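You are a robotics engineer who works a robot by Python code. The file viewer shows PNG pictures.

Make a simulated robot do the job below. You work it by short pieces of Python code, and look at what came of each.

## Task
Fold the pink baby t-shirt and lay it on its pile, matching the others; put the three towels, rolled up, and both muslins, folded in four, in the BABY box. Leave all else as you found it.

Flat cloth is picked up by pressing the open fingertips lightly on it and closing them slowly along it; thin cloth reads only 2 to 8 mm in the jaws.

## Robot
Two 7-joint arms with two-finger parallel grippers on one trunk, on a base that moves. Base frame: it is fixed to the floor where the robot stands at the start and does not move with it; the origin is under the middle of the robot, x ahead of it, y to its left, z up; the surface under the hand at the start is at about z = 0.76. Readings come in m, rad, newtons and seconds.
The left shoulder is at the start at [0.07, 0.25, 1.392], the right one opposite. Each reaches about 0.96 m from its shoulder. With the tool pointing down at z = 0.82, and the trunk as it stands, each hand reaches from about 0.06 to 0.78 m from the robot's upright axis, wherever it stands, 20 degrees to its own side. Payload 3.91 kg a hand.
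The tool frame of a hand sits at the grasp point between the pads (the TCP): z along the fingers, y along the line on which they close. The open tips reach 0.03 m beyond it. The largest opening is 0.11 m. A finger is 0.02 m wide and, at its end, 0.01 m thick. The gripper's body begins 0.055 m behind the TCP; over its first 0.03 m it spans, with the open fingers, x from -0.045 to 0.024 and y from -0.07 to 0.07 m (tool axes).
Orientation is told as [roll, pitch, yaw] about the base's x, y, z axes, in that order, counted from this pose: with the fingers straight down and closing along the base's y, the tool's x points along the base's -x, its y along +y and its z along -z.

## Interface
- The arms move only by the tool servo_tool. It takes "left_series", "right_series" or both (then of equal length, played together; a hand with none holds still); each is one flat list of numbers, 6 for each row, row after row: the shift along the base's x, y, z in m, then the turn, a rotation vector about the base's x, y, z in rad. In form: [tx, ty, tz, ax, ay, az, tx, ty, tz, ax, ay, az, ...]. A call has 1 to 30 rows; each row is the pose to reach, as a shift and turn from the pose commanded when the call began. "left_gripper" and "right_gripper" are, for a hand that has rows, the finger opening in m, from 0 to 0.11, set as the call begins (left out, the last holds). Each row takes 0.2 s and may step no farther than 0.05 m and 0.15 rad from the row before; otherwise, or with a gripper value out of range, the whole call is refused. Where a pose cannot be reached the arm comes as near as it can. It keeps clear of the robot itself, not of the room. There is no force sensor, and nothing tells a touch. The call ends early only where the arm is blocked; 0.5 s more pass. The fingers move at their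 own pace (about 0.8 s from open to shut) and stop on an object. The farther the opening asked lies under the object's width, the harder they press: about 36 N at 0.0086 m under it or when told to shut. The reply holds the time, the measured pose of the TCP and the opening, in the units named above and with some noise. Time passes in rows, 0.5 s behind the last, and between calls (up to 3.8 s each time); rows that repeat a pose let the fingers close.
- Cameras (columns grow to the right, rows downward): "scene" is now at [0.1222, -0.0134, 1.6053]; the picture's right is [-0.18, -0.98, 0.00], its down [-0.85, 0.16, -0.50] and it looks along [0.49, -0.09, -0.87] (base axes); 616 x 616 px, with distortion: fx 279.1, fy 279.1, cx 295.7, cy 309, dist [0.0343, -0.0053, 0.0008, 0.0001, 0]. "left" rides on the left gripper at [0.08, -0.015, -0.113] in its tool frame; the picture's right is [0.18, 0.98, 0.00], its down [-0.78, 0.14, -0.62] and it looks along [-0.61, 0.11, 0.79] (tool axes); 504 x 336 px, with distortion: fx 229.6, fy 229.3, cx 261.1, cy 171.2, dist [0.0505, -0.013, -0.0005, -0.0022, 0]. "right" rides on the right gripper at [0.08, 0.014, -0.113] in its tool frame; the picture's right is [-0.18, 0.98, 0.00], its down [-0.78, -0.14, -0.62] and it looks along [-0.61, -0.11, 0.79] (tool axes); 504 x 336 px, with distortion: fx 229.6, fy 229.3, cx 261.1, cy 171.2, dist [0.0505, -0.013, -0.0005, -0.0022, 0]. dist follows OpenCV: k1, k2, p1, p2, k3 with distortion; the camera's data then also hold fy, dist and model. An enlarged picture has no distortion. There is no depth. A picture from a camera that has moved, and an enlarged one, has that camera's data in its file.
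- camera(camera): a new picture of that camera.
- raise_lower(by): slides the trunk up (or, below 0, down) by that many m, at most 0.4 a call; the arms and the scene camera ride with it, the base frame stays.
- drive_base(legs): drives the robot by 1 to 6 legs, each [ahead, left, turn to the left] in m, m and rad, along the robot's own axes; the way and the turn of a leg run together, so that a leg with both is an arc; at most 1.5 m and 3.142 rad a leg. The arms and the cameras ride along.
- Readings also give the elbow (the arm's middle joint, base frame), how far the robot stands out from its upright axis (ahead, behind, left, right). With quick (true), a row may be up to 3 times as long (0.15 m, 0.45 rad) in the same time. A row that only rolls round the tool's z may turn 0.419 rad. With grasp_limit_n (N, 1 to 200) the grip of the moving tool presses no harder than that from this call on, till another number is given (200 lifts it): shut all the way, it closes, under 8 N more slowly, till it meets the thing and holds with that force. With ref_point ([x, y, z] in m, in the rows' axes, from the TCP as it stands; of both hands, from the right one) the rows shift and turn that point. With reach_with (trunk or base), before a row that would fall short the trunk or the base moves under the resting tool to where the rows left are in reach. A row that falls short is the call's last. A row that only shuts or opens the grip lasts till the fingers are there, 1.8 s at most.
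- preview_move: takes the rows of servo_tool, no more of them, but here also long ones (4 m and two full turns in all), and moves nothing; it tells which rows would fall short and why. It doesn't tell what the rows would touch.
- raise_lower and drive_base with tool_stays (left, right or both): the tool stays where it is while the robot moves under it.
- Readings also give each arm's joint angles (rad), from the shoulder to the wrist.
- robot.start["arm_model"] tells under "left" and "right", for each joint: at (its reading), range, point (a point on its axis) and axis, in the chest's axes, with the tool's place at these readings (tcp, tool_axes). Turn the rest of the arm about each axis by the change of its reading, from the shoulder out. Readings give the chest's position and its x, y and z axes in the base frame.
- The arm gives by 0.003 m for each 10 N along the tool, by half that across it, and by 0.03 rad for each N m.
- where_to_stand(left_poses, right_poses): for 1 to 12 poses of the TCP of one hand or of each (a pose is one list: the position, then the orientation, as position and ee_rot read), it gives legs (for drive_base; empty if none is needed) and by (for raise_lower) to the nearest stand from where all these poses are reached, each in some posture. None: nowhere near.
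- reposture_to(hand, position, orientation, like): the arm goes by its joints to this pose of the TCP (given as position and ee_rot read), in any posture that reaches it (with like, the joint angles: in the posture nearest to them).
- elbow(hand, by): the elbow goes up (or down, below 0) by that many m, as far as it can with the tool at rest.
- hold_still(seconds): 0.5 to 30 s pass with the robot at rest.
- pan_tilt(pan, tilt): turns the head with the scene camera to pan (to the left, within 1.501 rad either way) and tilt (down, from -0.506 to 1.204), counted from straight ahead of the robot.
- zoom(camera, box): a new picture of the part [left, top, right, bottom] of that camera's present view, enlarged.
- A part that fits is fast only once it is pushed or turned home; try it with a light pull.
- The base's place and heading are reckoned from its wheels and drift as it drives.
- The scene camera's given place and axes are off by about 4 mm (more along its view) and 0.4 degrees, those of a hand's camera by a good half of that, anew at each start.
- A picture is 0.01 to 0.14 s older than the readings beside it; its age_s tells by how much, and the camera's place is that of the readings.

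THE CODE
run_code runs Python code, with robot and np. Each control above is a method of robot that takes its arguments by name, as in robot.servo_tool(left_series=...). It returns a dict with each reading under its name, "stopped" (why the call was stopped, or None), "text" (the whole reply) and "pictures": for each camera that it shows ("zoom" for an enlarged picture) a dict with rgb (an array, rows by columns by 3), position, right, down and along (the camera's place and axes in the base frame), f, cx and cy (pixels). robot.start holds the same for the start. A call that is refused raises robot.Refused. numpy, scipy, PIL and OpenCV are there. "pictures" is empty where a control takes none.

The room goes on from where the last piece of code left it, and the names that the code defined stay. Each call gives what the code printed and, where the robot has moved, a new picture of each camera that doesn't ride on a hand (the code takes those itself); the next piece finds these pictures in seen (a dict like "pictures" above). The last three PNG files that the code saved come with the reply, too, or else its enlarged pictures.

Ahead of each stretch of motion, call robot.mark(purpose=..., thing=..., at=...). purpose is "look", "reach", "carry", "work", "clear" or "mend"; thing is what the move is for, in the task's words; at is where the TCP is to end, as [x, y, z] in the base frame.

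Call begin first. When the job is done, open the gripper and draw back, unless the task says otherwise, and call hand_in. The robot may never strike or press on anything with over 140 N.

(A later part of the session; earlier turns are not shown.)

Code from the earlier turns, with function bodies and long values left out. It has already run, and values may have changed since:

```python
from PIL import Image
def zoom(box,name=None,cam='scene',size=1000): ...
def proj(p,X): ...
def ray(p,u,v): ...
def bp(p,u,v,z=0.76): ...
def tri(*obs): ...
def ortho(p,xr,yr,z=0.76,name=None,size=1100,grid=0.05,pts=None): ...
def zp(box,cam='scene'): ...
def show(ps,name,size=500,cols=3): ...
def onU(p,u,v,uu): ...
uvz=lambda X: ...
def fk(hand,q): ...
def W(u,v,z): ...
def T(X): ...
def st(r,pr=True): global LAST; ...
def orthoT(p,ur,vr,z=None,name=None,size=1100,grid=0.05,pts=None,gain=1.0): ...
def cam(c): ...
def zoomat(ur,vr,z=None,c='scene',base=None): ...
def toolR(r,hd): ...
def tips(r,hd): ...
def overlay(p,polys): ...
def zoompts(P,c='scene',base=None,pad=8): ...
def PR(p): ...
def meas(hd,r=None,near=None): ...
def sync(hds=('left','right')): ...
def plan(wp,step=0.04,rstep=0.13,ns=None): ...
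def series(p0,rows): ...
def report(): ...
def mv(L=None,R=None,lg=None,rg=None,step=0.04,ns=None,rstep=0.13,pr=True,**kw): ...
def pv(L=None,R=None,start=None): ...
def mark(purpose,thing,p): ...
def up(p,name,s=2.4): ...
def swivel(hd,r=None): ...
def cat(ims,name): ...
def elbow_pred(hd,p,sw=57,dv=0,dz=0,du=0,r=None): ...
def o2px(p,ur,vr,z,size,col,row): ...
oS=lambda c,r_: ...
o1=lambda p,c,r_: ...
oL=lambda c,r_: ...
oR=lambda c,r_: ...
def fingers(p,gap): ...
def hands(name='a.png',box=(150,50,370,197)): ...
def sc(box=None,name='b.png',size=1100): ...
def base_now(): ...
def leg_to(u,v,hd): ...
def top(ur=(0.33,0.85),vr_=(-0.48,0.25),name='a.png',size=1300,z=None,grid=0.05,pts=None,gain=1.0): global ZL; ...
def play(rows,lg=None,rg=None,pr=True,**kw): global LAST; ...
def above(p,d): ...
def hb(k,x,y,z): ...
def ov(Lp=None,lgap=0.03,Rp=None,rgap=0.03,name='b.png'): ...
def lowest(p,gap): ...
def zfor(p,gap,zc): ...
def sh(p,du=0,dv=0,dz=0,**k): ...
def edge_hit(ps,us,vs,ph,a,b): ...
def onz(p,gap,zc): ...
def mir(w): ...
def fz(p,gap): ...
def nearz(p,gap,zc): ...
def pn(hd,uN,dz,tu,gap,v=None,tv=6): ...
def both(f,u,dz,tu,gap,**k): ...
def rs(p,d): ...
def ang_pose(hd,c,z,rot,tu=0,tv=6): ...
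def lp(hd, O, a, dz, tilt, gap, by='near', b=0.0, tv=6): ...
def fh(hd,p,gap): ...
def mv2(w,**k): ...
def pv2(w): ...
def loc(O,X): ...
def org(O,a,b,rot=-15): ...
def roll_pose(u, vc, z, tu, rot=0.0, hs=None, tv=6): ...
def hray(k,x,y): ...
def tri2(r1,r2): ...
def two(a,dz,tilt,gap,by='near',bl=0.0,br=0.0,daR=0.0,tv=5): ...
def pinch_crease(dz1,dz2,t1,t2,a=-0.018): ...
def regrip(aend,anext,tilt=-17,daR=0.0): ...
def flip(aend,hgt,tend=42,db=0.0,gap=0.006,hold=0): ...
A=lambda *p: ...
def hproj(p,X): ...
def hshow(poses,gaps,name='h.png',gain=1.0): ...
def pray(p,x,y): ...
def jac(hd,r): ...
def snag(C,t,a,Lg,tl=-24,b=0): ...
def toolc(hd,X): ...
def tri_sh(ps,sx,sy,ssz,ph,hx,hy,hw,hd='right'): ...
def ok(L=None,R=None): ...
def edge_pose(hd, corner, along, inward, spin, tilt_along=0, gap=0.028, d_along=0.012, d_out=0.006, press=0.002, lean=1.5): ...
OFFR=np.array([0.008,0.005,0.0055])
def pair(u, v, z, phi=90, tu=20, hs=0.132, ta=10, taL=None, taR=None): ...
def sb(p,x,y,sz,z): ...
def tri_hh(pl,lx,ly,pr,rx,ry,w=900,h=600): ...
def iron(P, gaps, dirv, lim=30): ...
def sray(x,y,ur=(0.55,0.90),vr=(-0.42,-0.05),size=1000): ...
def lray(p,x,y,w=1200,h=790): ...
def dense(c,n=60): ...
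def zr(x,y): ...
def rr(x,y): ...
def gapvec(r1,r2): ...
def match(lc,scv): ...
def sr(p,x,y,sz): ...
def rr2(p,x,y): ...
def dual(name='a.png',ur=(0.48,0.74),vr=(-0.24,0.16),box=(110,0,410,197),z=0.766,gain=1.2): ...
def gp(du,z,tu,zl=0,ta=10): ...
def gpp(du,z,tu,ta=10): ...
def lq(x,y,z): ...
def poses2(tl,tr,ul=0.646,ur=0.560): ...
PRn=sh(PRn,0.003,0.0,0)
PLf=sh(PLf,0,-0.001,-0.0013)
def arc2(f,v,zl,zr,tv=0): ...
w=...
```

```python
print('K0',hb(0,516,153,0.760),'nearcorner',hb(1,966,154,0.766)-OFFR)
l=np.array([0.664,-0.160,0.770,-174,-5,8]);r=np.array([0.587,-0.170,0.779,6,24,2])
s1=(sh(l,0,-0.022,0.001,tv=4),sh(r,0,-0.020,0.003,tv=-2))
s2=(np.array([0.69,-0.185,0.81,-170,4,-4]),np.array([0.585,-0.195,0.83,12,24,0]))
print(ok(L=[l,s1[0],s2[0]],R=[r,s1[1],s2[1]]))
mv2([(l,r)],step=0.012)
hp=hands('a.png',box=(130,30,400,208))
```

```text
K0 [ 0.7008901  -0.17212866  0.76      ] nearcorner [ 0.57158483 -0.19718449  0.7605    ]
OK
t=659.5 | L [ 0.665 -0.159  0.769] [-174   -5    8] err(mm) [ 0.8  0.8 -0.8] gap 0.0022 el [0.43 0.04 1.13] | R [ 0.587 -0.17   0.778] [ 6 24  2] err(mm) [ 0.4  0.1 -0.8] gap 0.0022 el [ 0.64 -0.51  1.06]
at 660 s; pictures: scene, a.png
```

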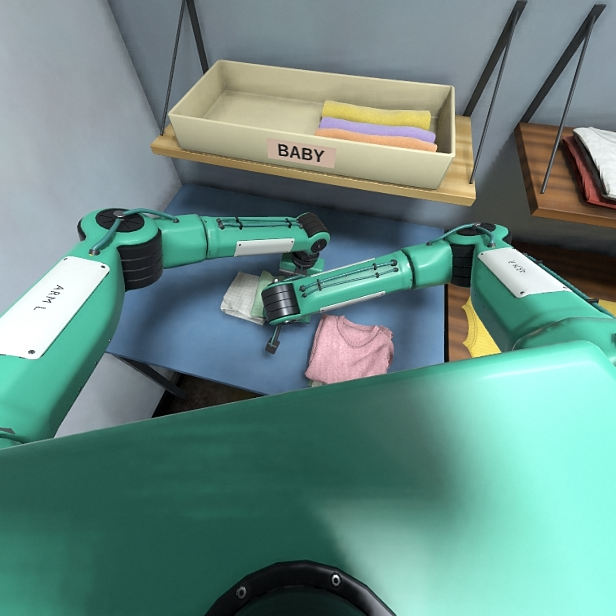

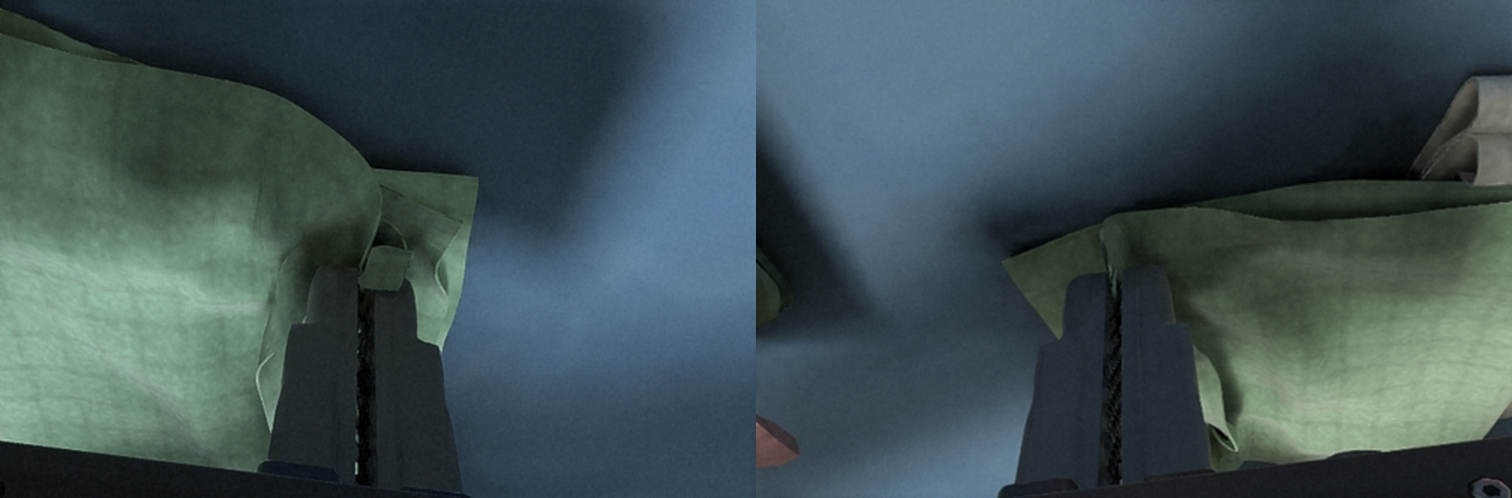

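```python
mark('clear','green muslin',s2[1])
mv2([(sh(l,0,-0.003,0),sh(r,0,-0.003,0))],lg=0.016,rg=0.016,ns=[2])
s3=(np.array([0.715,-0.17,0.835,-160,10,-10]),np.array([0.575,-0.215,0.87,25,24,10]))
print(ok(L=[s1[0],s3[0]],R=[s1[1],s3[1]]))
mv2([s1,s3],step=[0.008,0.03])
hp=hands('a.png',box=(110,10,410,208))
ps=top((0.48,0.76),(-0.26,0.08),name='b.png',size=1100,z=0.768)
```

```text
t=660.3 | L [ 0.665 -0.163  0.769] [-174   -5    8] err(mm) [ 1.1  0.1 -0.8] gap 0.0163 el [0.43 0.04 1.13] | R [ 0.587 -0.173  0.778] [ 6 24  2] err(mm) [ 0.3 -0.  -0.7] gap 0.0163 el [ 0.64 -0.51  1.06] 
OK
t=662.4 | L [ 0.716 -0.17   0.835] [-160   10  -10] err(mm) [ 0.7  0.3 -0.4] gap 0.0163 el [0.41 0.11 1.14] | R [ 0.575 -0.215  0.87 ] [25 24 10] err(mm) [ 0.1 -0.  -0.2] gap 0.0163 el [ 0.66 -0.57  1.12]
at 662 s; pictures: scene, a.png, b.png
```

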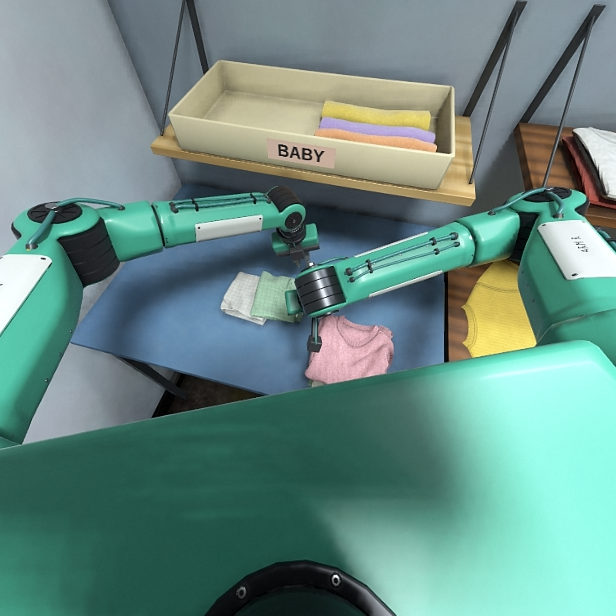

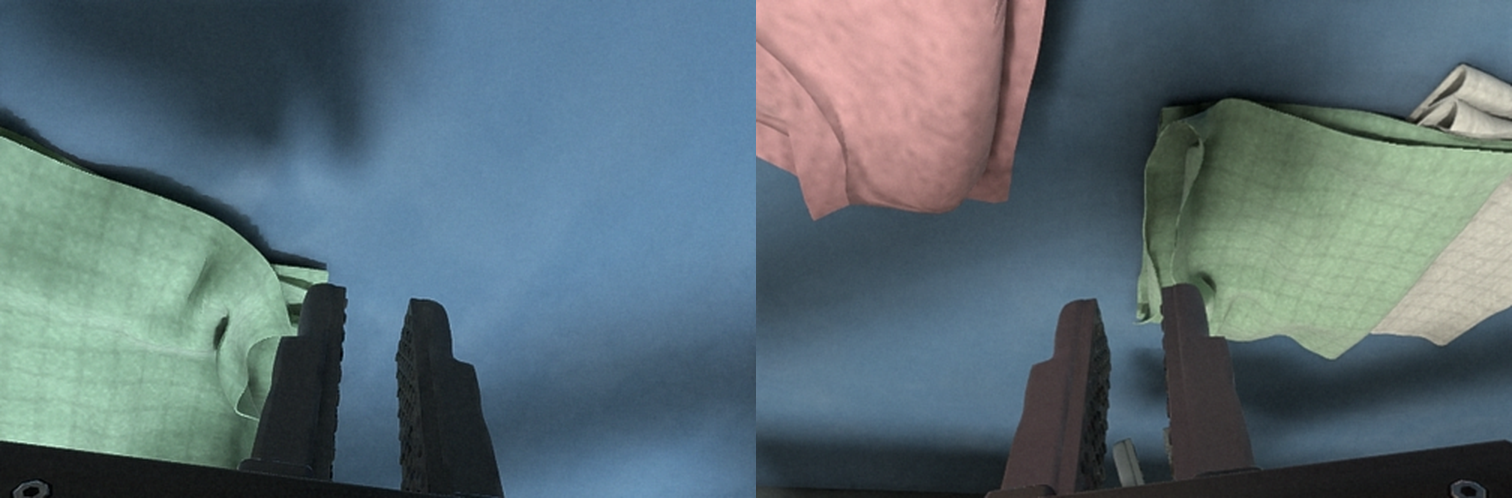

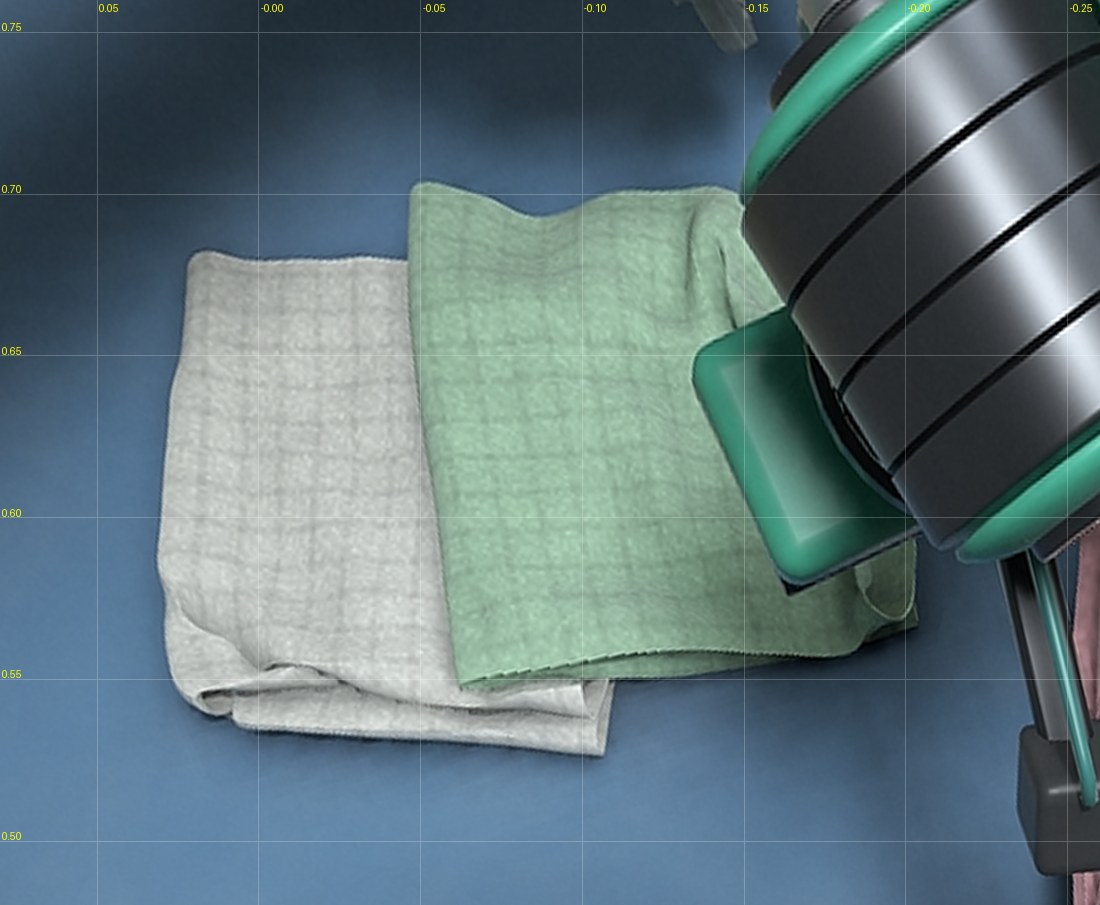

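```python
THING='both muslins'
PW=edge_pose('left',(0.536,-0.040),(0,-1),(1,0),-91,tilt_along=5,gap=0.038,d_along=0,d_out=0.005,press=0.002,lean=4.5)
PG=edge_pose('right',np.array((0.554,-0.137))+OFFR[:2],(-0.05,1),(1,0.05),93,tilt_along=12,gap=0.038,d_along=0,d_out=0.005,press=0.002,lean=4.5)
print(PW,PG,elbow_pred('left',PW,88),elbow_pred('right',PG,88))
Lw=[[0.66,-0.07,0.835,-125,8,-8],sh(PW,0,0,0.045)];Rw=[[0.578,-0.19,0.85,60,16,13],sh(PG,0,0,0.045)]
print(ok(L=Lw+[PW],R=Rw+[PG]))
for tip,tu in(((0.96,1.245),50),((0.90,1.19),38),((0.825,1.11),10),((0.72,1.36),45)):
    print(tip,elbow_pred('left',[tip[0],0.03,tip[1],-90,tu,-3],88,dz=0.17),elbow_pred('right',[tip[0]+0.015,-0.062,tip[1]-0.01,90,tu,14],88,dz=0.17))
```

```text
[ 5.5000000e-01 -4.0000000e-02  7.6065923e-01 -9.1000000e+01
  4.5000000e+00 -5.0000000e+00] [ 0.57598253 -0.13130087  0.76629844 93.          3.89513412 12.20974734] (array([0.282, 0.229, 1.086]), np.float64(0.539), np.float64(1.15)) (array([ 0.655, -0.519,  1.086]), np.float64(0.509), np.float64(1.09))
OK
(0.96, 1.245) (array([0.427, 0.094, 1.39 ]), np.float64(0.74), np.float64(0.69)) (array([ 0.677, -0.454,  1.379]), np.float64(0.669), np.float64(1.06))
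(0.9, 1.19) (array([0.407, 0.131, 1.376]), np.float64(0.714), np.float64(0.88)) (array([ 0.678, -0.466,  1.366]), np.float64(0.648), np.float64(1.13))
(0.825, 1.11) (array([0.422, 0.097, 1.358]), np.float64(0.738), np.float64(1.3)) (array([ 0.675, -0.46 ,  1.346]), np.float64(0.666), np.float64(1.18))
(0.72, 1.36) (array([0.276, 0.263, 1.454]), np.float64(0.528), np.float64(1.09)) (array([ 0.677, -0.464,  1.445]), np.float64(0.517), np.float64(1.64))
at 662 s; pictures: scene
```

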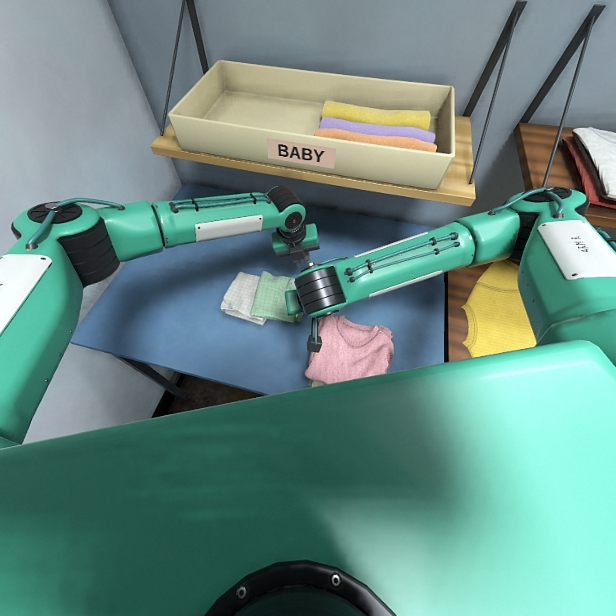

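```python
mark('reach','both muslins',PG)
mv(L=Lw,R=Rw,lg=0.038,rg=0.038)
hp=hands('c.png',box=(130,30,400,208));hshow([PW,PG],[0.038,0.038],name='a.png',gain=1.2)
ps=top((0.48,0.76),(-0.26,0.08),name='b.png',size=1100,z=0.768)
```

```text
t=665.0 | L [ 0.55  -0.039  0.805] [-91   4  -5] err(mm) [ 0.1  0.6 -0.8] gap 0.0381 el [0.29 0.24 1.13] | R [ 0.576 -0.131  0.811] [93  4 12] err(mm) [ 0.1  0.8 -0.7] gap 0.0385 el [ 0.68 -0.5   1.16]
at 665 s; pictures: scene, c.png, a.png, b.png
```

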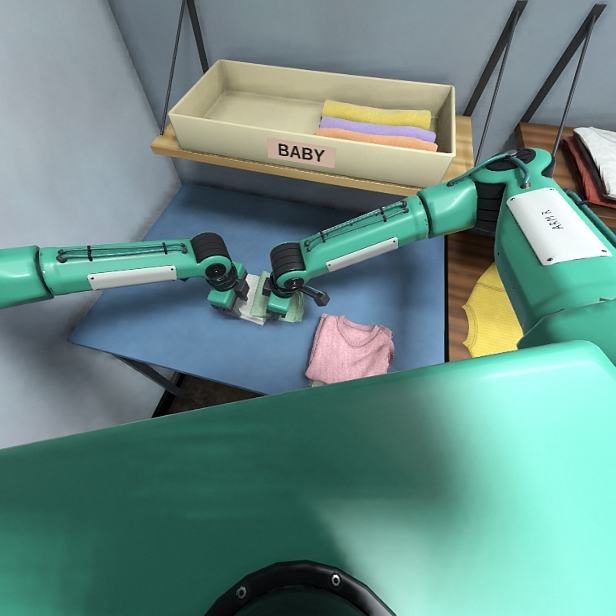

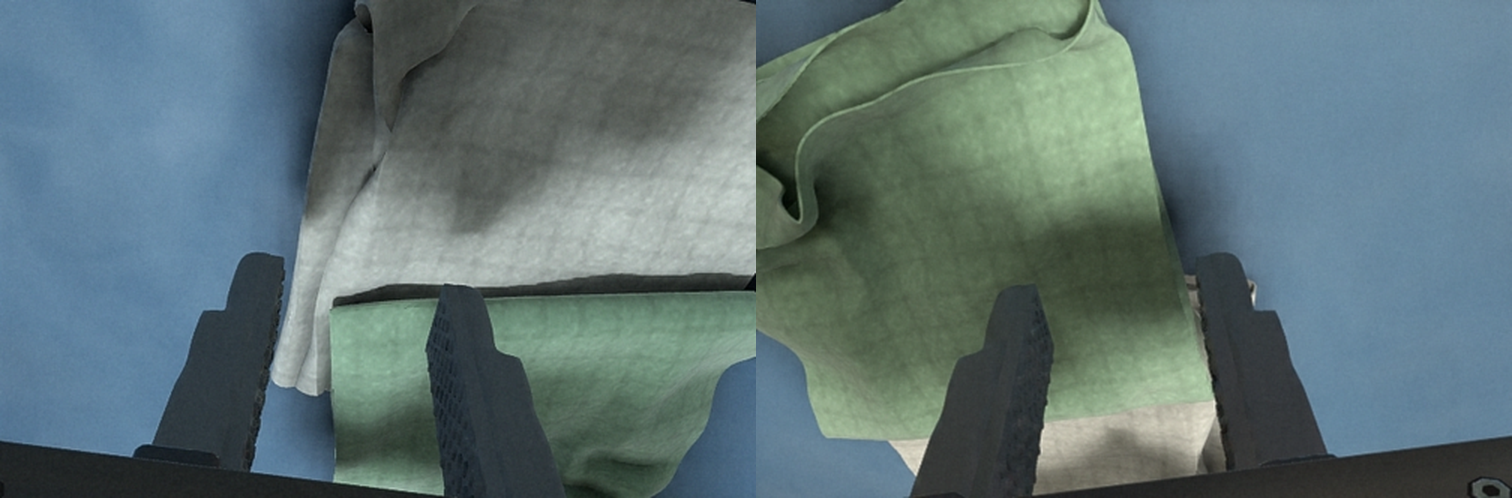

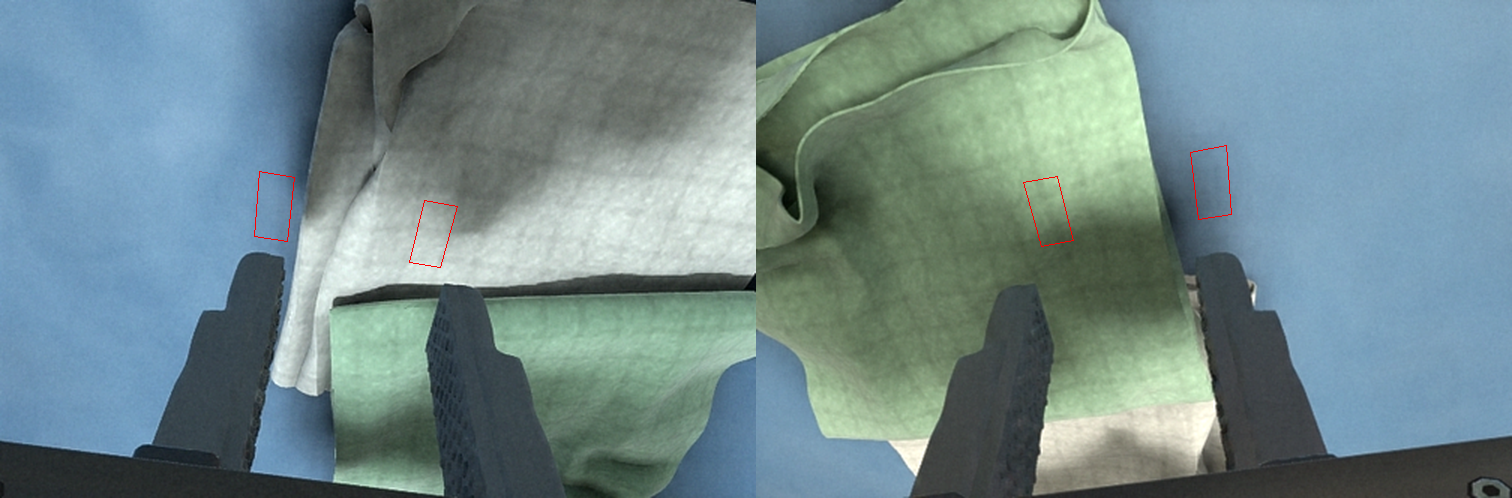

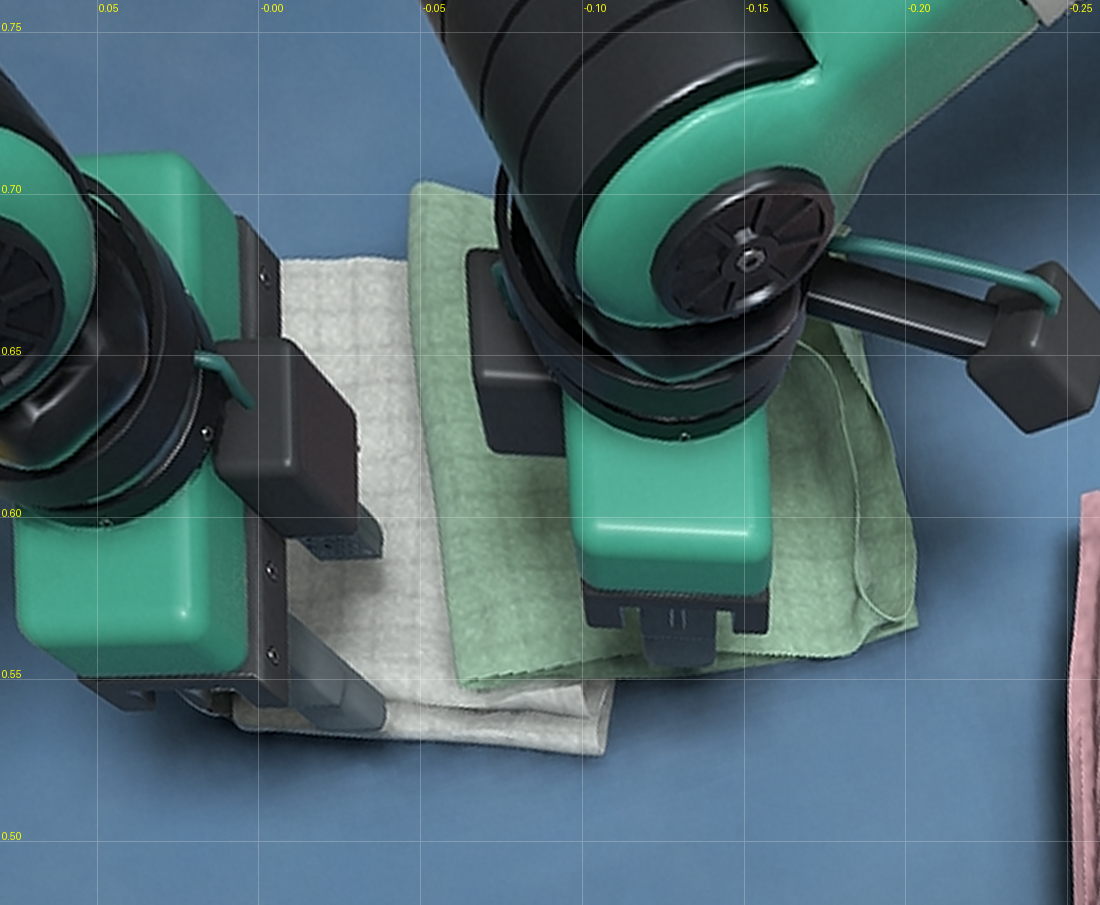

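```python
PW=edge_pose('left',(0.536,-0.039),(0,-1),(1,0),-92,tilt_along=5,gap=0.042,d_along=0,d_out=0.005,press=0.003,lean=4.3)
PG=sh(PG,0.002,0,-0.0005)
mv(L=[sh(PW,0,0,0.012),PW],R=[sh(PG,0,0,0.012),PG],lg=0.042,step=[0.018,0.006])
hp=hands('a.png',box=(170,55,350,173))
```

```text
t=666.2 | L [ 0.552 -0.038  0.762] [-92   4  -5] err(mm) [0.1 0.8 2.5] gap 0.0422 el [0.3  0.23 1.11] | R [ 0.578 -0.13   0.769] [93  4 12] err(mm) [-0.2  1.3  2.8] gap 0.0381 el [ 0.67 -0.5   1.14]
at 666 s; pictures: scene, a.png
```

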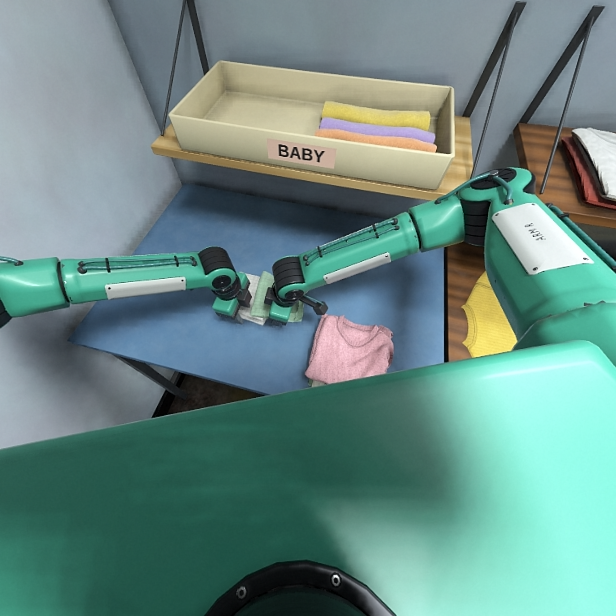

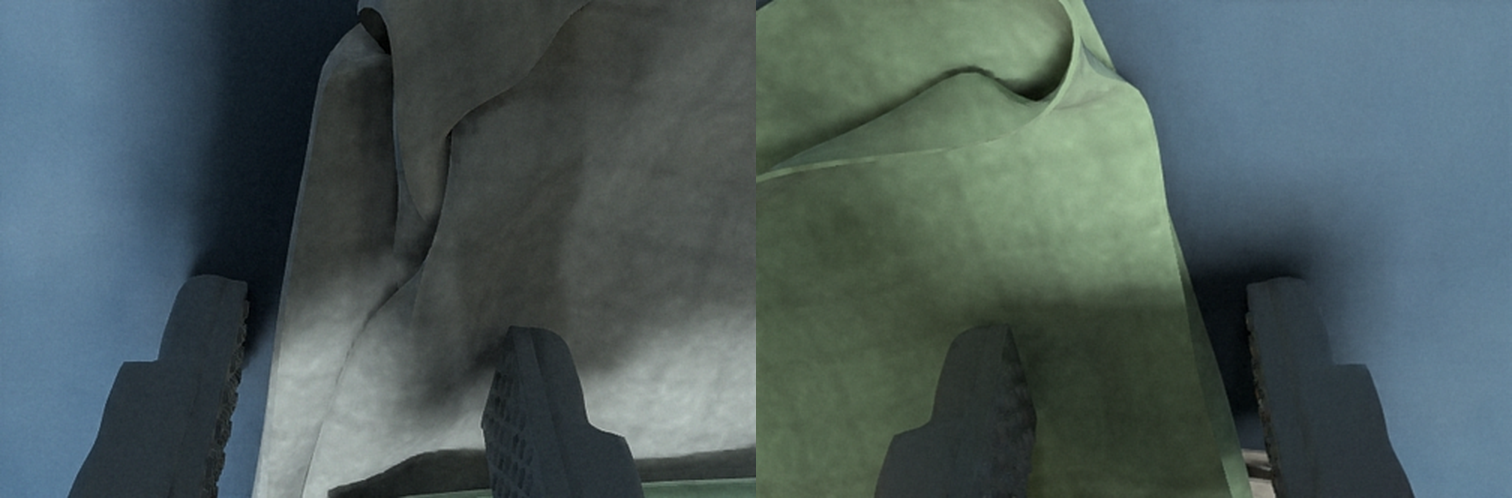

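```python
mv(L=[PW],R=[PG],lg=0.0,rg=0.0,ns=[6],grasp_limit_n=25)
hp=hands('a.png',box=(170,55,350,173))
z2=sc([225,275,315,345],'b.png',1000)
```

```text
t=669.0 | L [ 0.553 -0.037  0.762] [-92   4  -5] err(mm) [1.  1.6 2.3] gap 0.0030 el [0.3  0.23 1.11] | R [ 0.578 -0.129  0.769] [93  4 13] err(mm) [-0.3  1.9  2.8] gap 0.0022 el [ 0.67 -0.5   1.14]
at 669 s; pictures: scene, a.png, b.png
```

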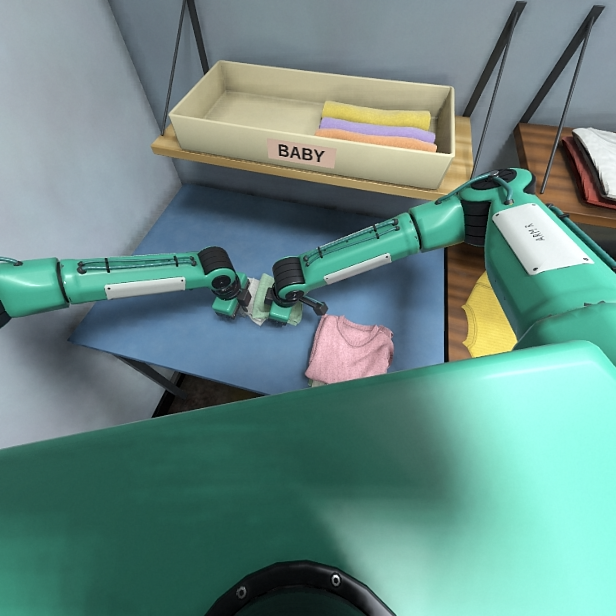

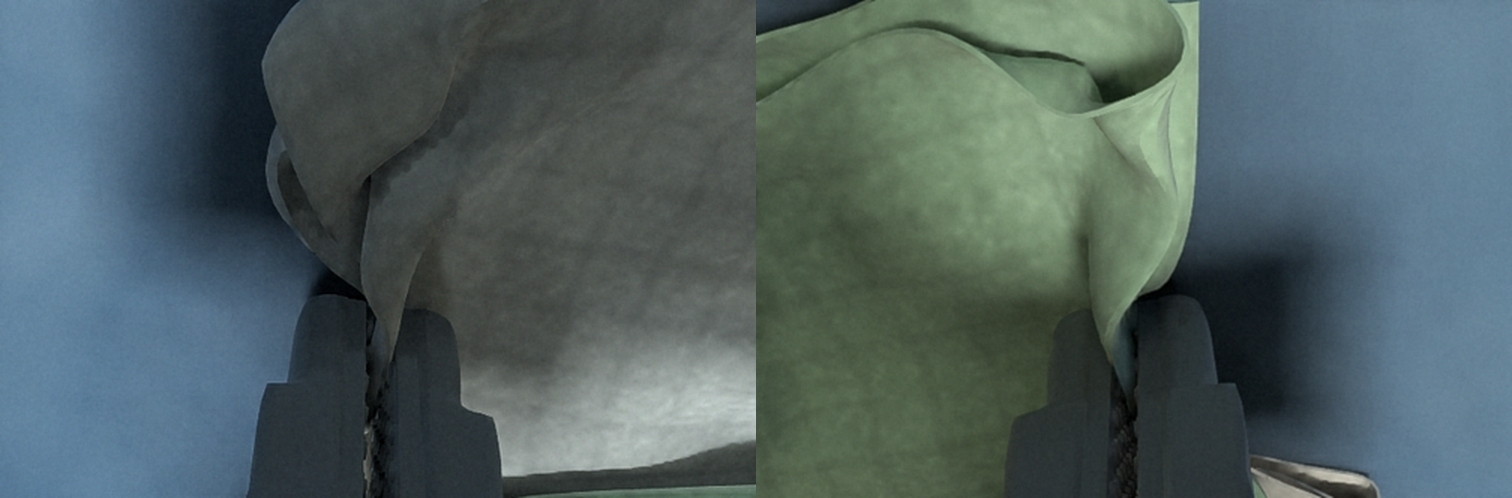

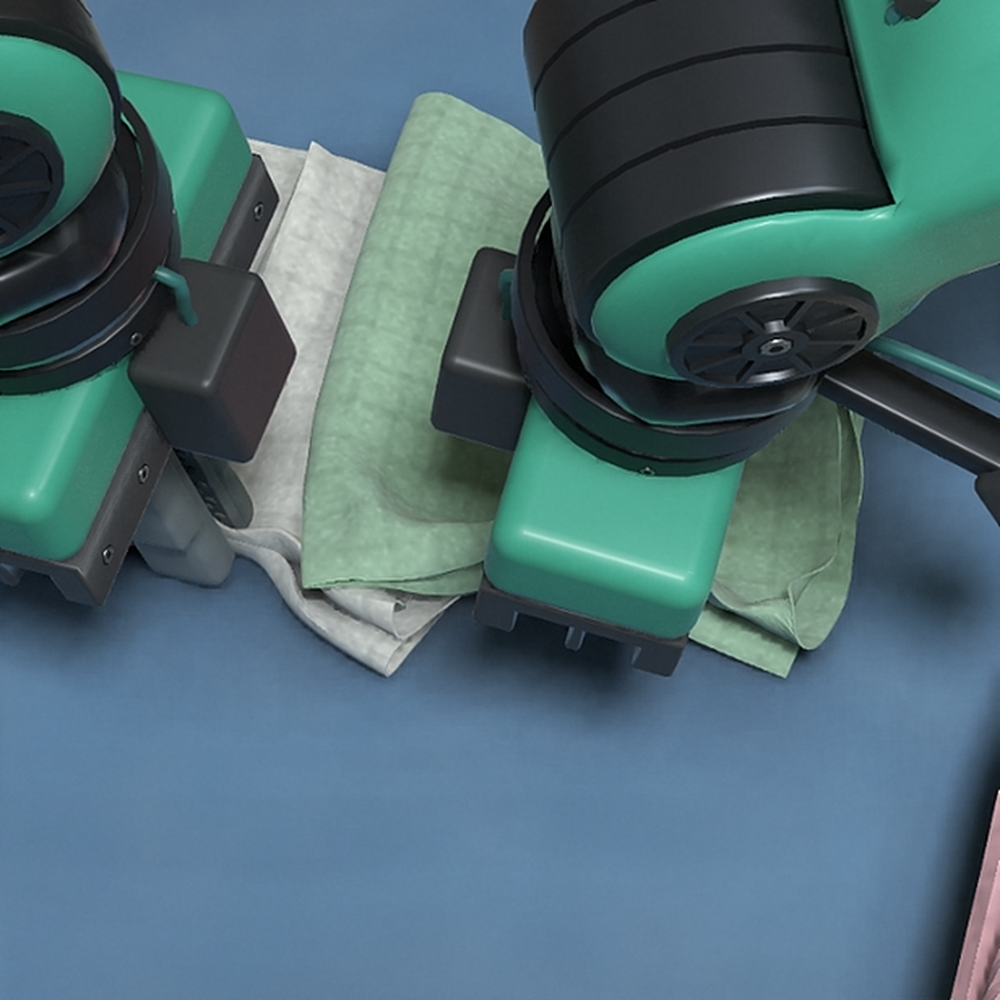

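```python
def hs_(u,z,tu,dv=0,du2=0.018,dz2=0.0,tl=-5,tr=12):
    return np.array([u,-0.039+dv,z,-91,tu,tl]),np.array([u+du2+0.008,-0.131+dv,z+dz2+0.0055,92,tu,tr])
mark('carry','both muslins',[0.84,-0.06,1.115])
a=hs_(0.560,0.812,12,du2=0.015,dz2=-0.006)
print(ok(L=[a[0]],R=[a[1]]))
mv2([a],step=0.015)
hp=hands('a.png',box=(130,10,400,188))
z2=sc([215,265,325,345],'b.png',1100)
```

```text
OK
t=670.9 | L [ 0.56  -0.039  0.811] [-91  12  -5] err(mm) [ 0.3  0.4 -1.1] gap 0.0026 el [0.28 0.25 1.13] | R [ 0.583 -0.13   0.811] [92 12 12] err(mm) [ 0.   1.  -0.5] gap 0.0022 el [ 0.68 -0.49  1.16]
at 671 s; pictures: scene, a.png, b.png
```

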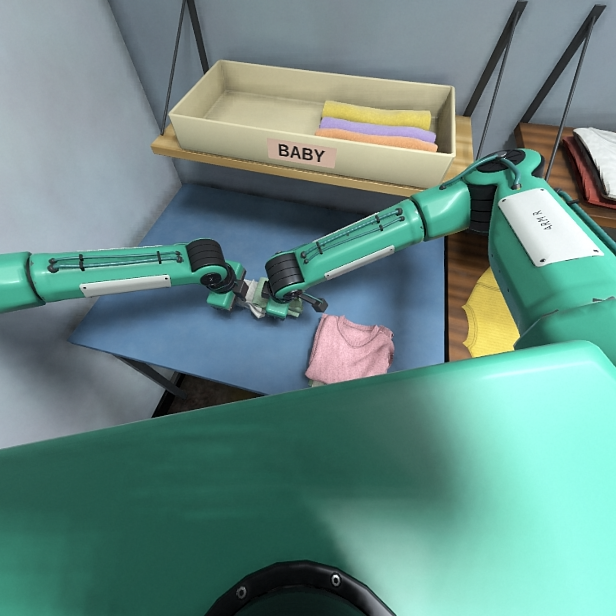

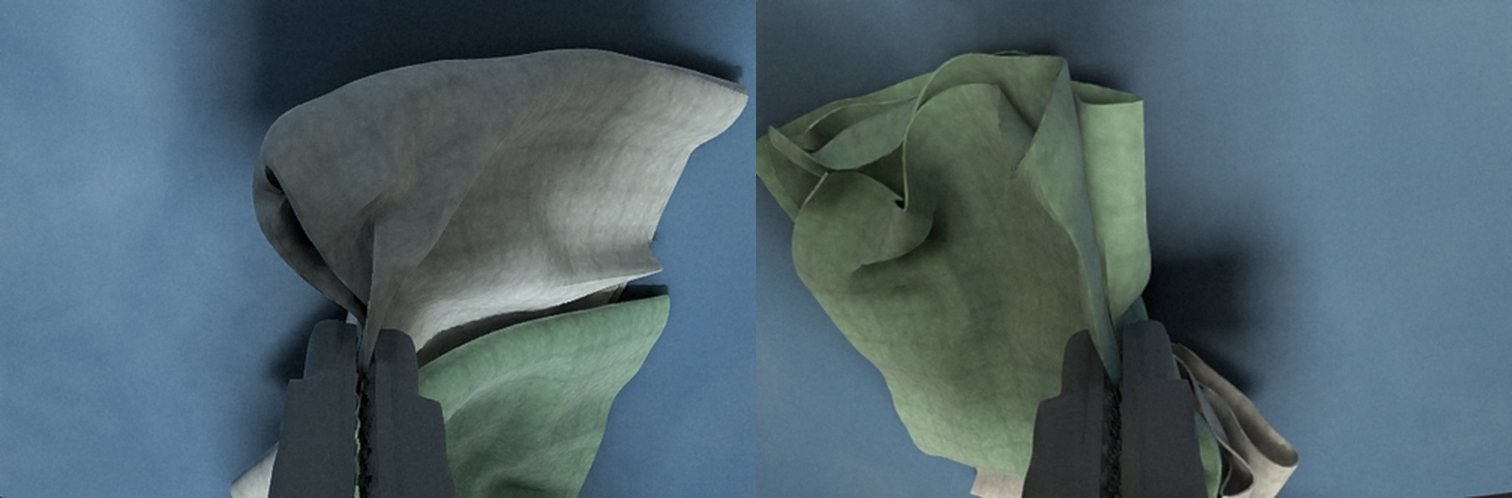

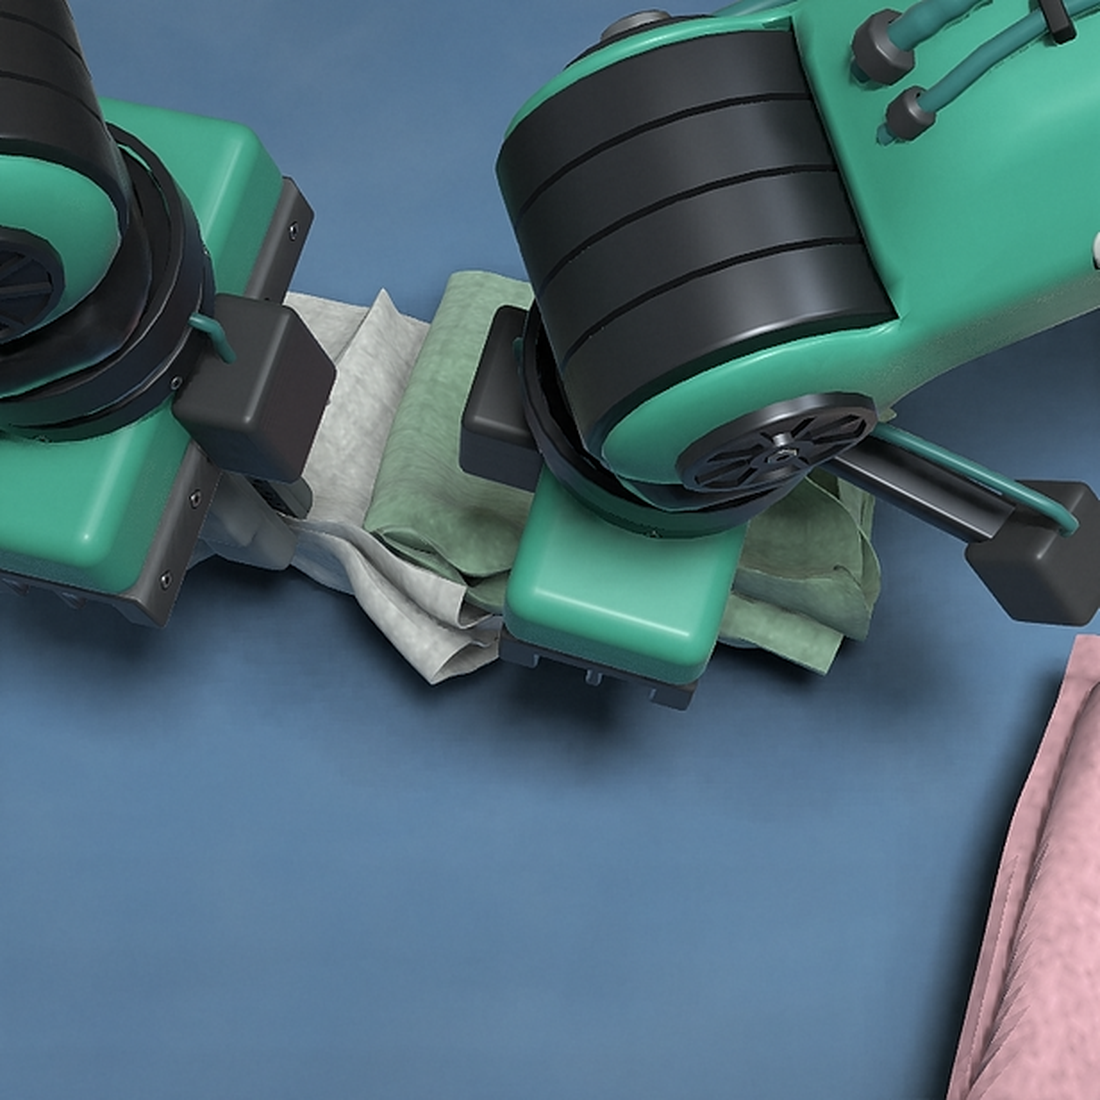

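```python
w=[hs_(0.578,0.875,22,du2=0.012,dz2=-0.012,dv=0.005),hs_(0.60,0.955,32,du2=0.010,dz2=-0.015,dv=0.02)]
print(ok(L=[a for a,b in w],R=[b for a,b in w]))
mv2(w,step=0.022)
hp=hands('a.png',box=(110,0,410,198))
z2=sc([205,245,325,345],'b.png',1100)
```

```text
OK
t=673.6 | L [ 0.601 -0.018  0.955] [-91  32  -5] err(mm) [ 1.   0.6 -0.2] gap 0.0026 el [0.25 0.28 1.19] | R [ 0.618 -0.11   0.944] [92 32 12] err(mm) [-0.1  0.8 -1. ] gap 0.0022 el [ 0.68 -0.46  1.25]
at 674 s; pictures: scene, a.png, b.png
```

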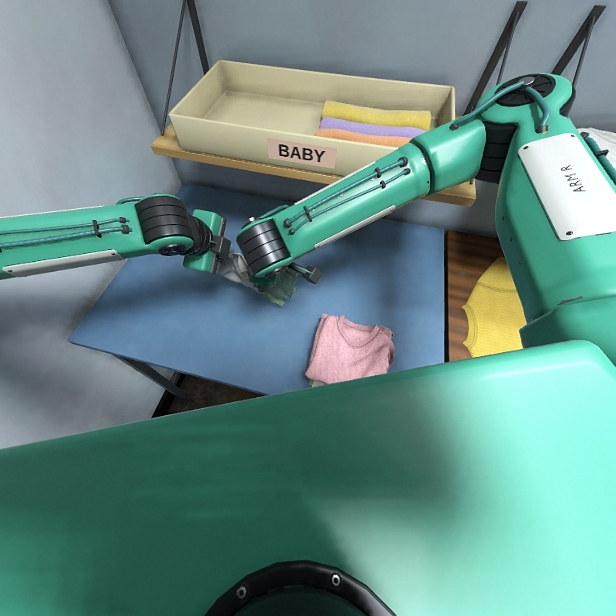

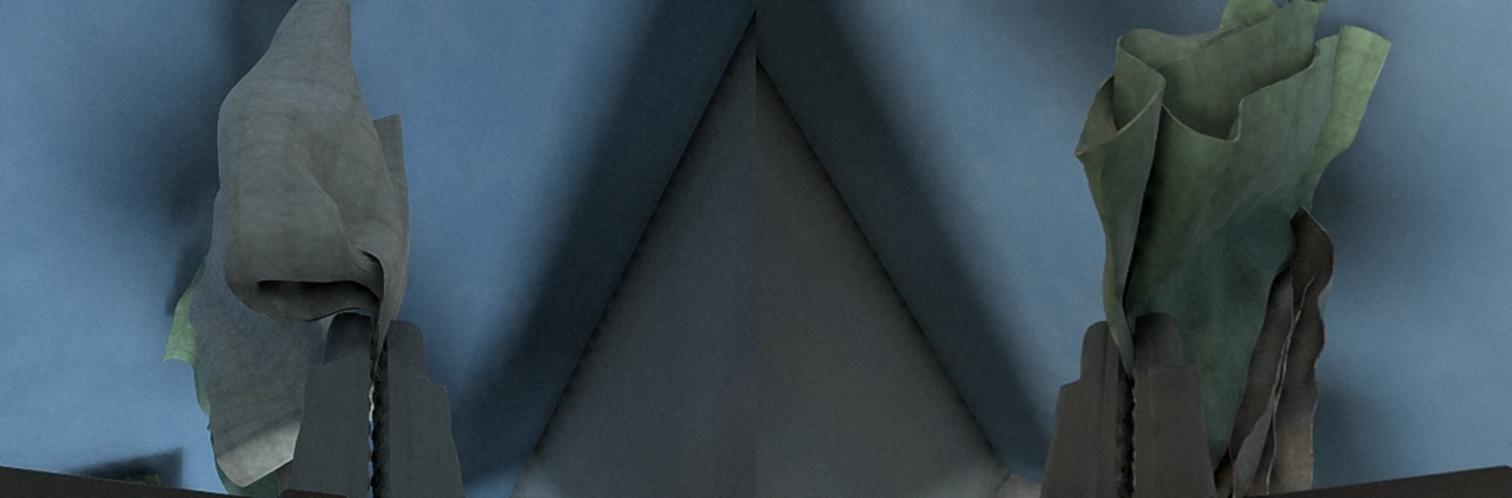

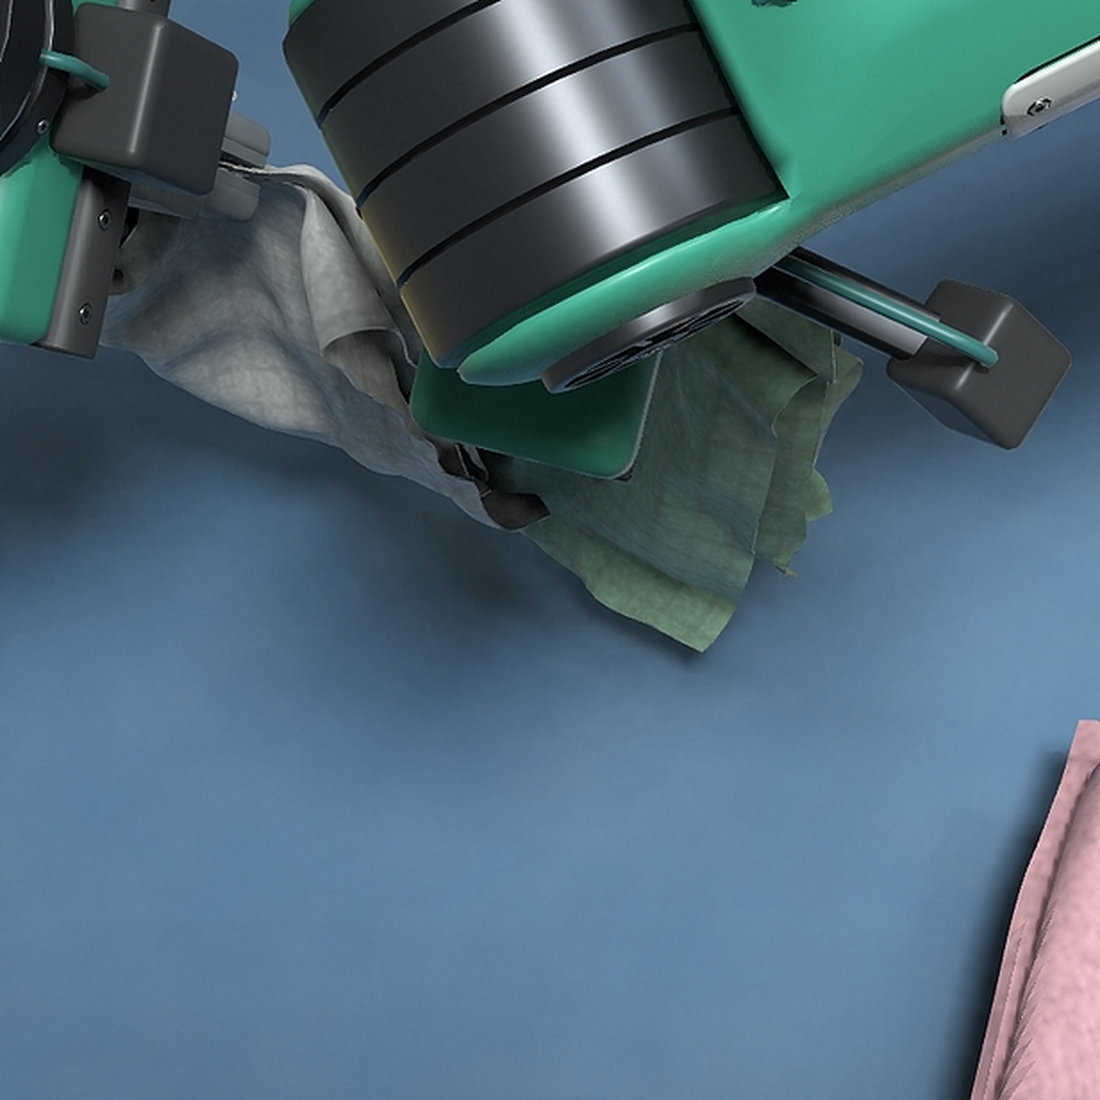

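```python
fl=robot.camera(camera='left')['pictures']['left'];fr=robot.camera(camera='right')['pictures']['right']
qr=zp((220,0,400,118),'right');Image.fromarray(np.clip(qr['rgb']*1.6,0,255).astype(np.uint8)).resize((1200,790),Image.LANCZOS).save('a.png')
qr2=zp((220,90,400,208),'right');Image.fromarray(np.clip(qr2['rgb']*2.0,0,255).astype(np.uint8)).resize((1200,790),Image.LANCZOS).save('b.png')
print('corner',tri2(sr(z2,703,652,1100),rr2(hp[1],1391-756,45)))
print('white nr',tri2(sr(z2,549,514,1100),rr2(hp[1],1304-756,207)))
z3=sc([250,265,310,315],'c.png',1000)
```

```text
corner (array([ 0.5817, -0.1429,  0.8021]), 0.0056)
white nr (array([ 0.603 , -0.0918,  0.8225]), 0.0034)
at 674 s; pictures: a.png, b.png, c.png
```

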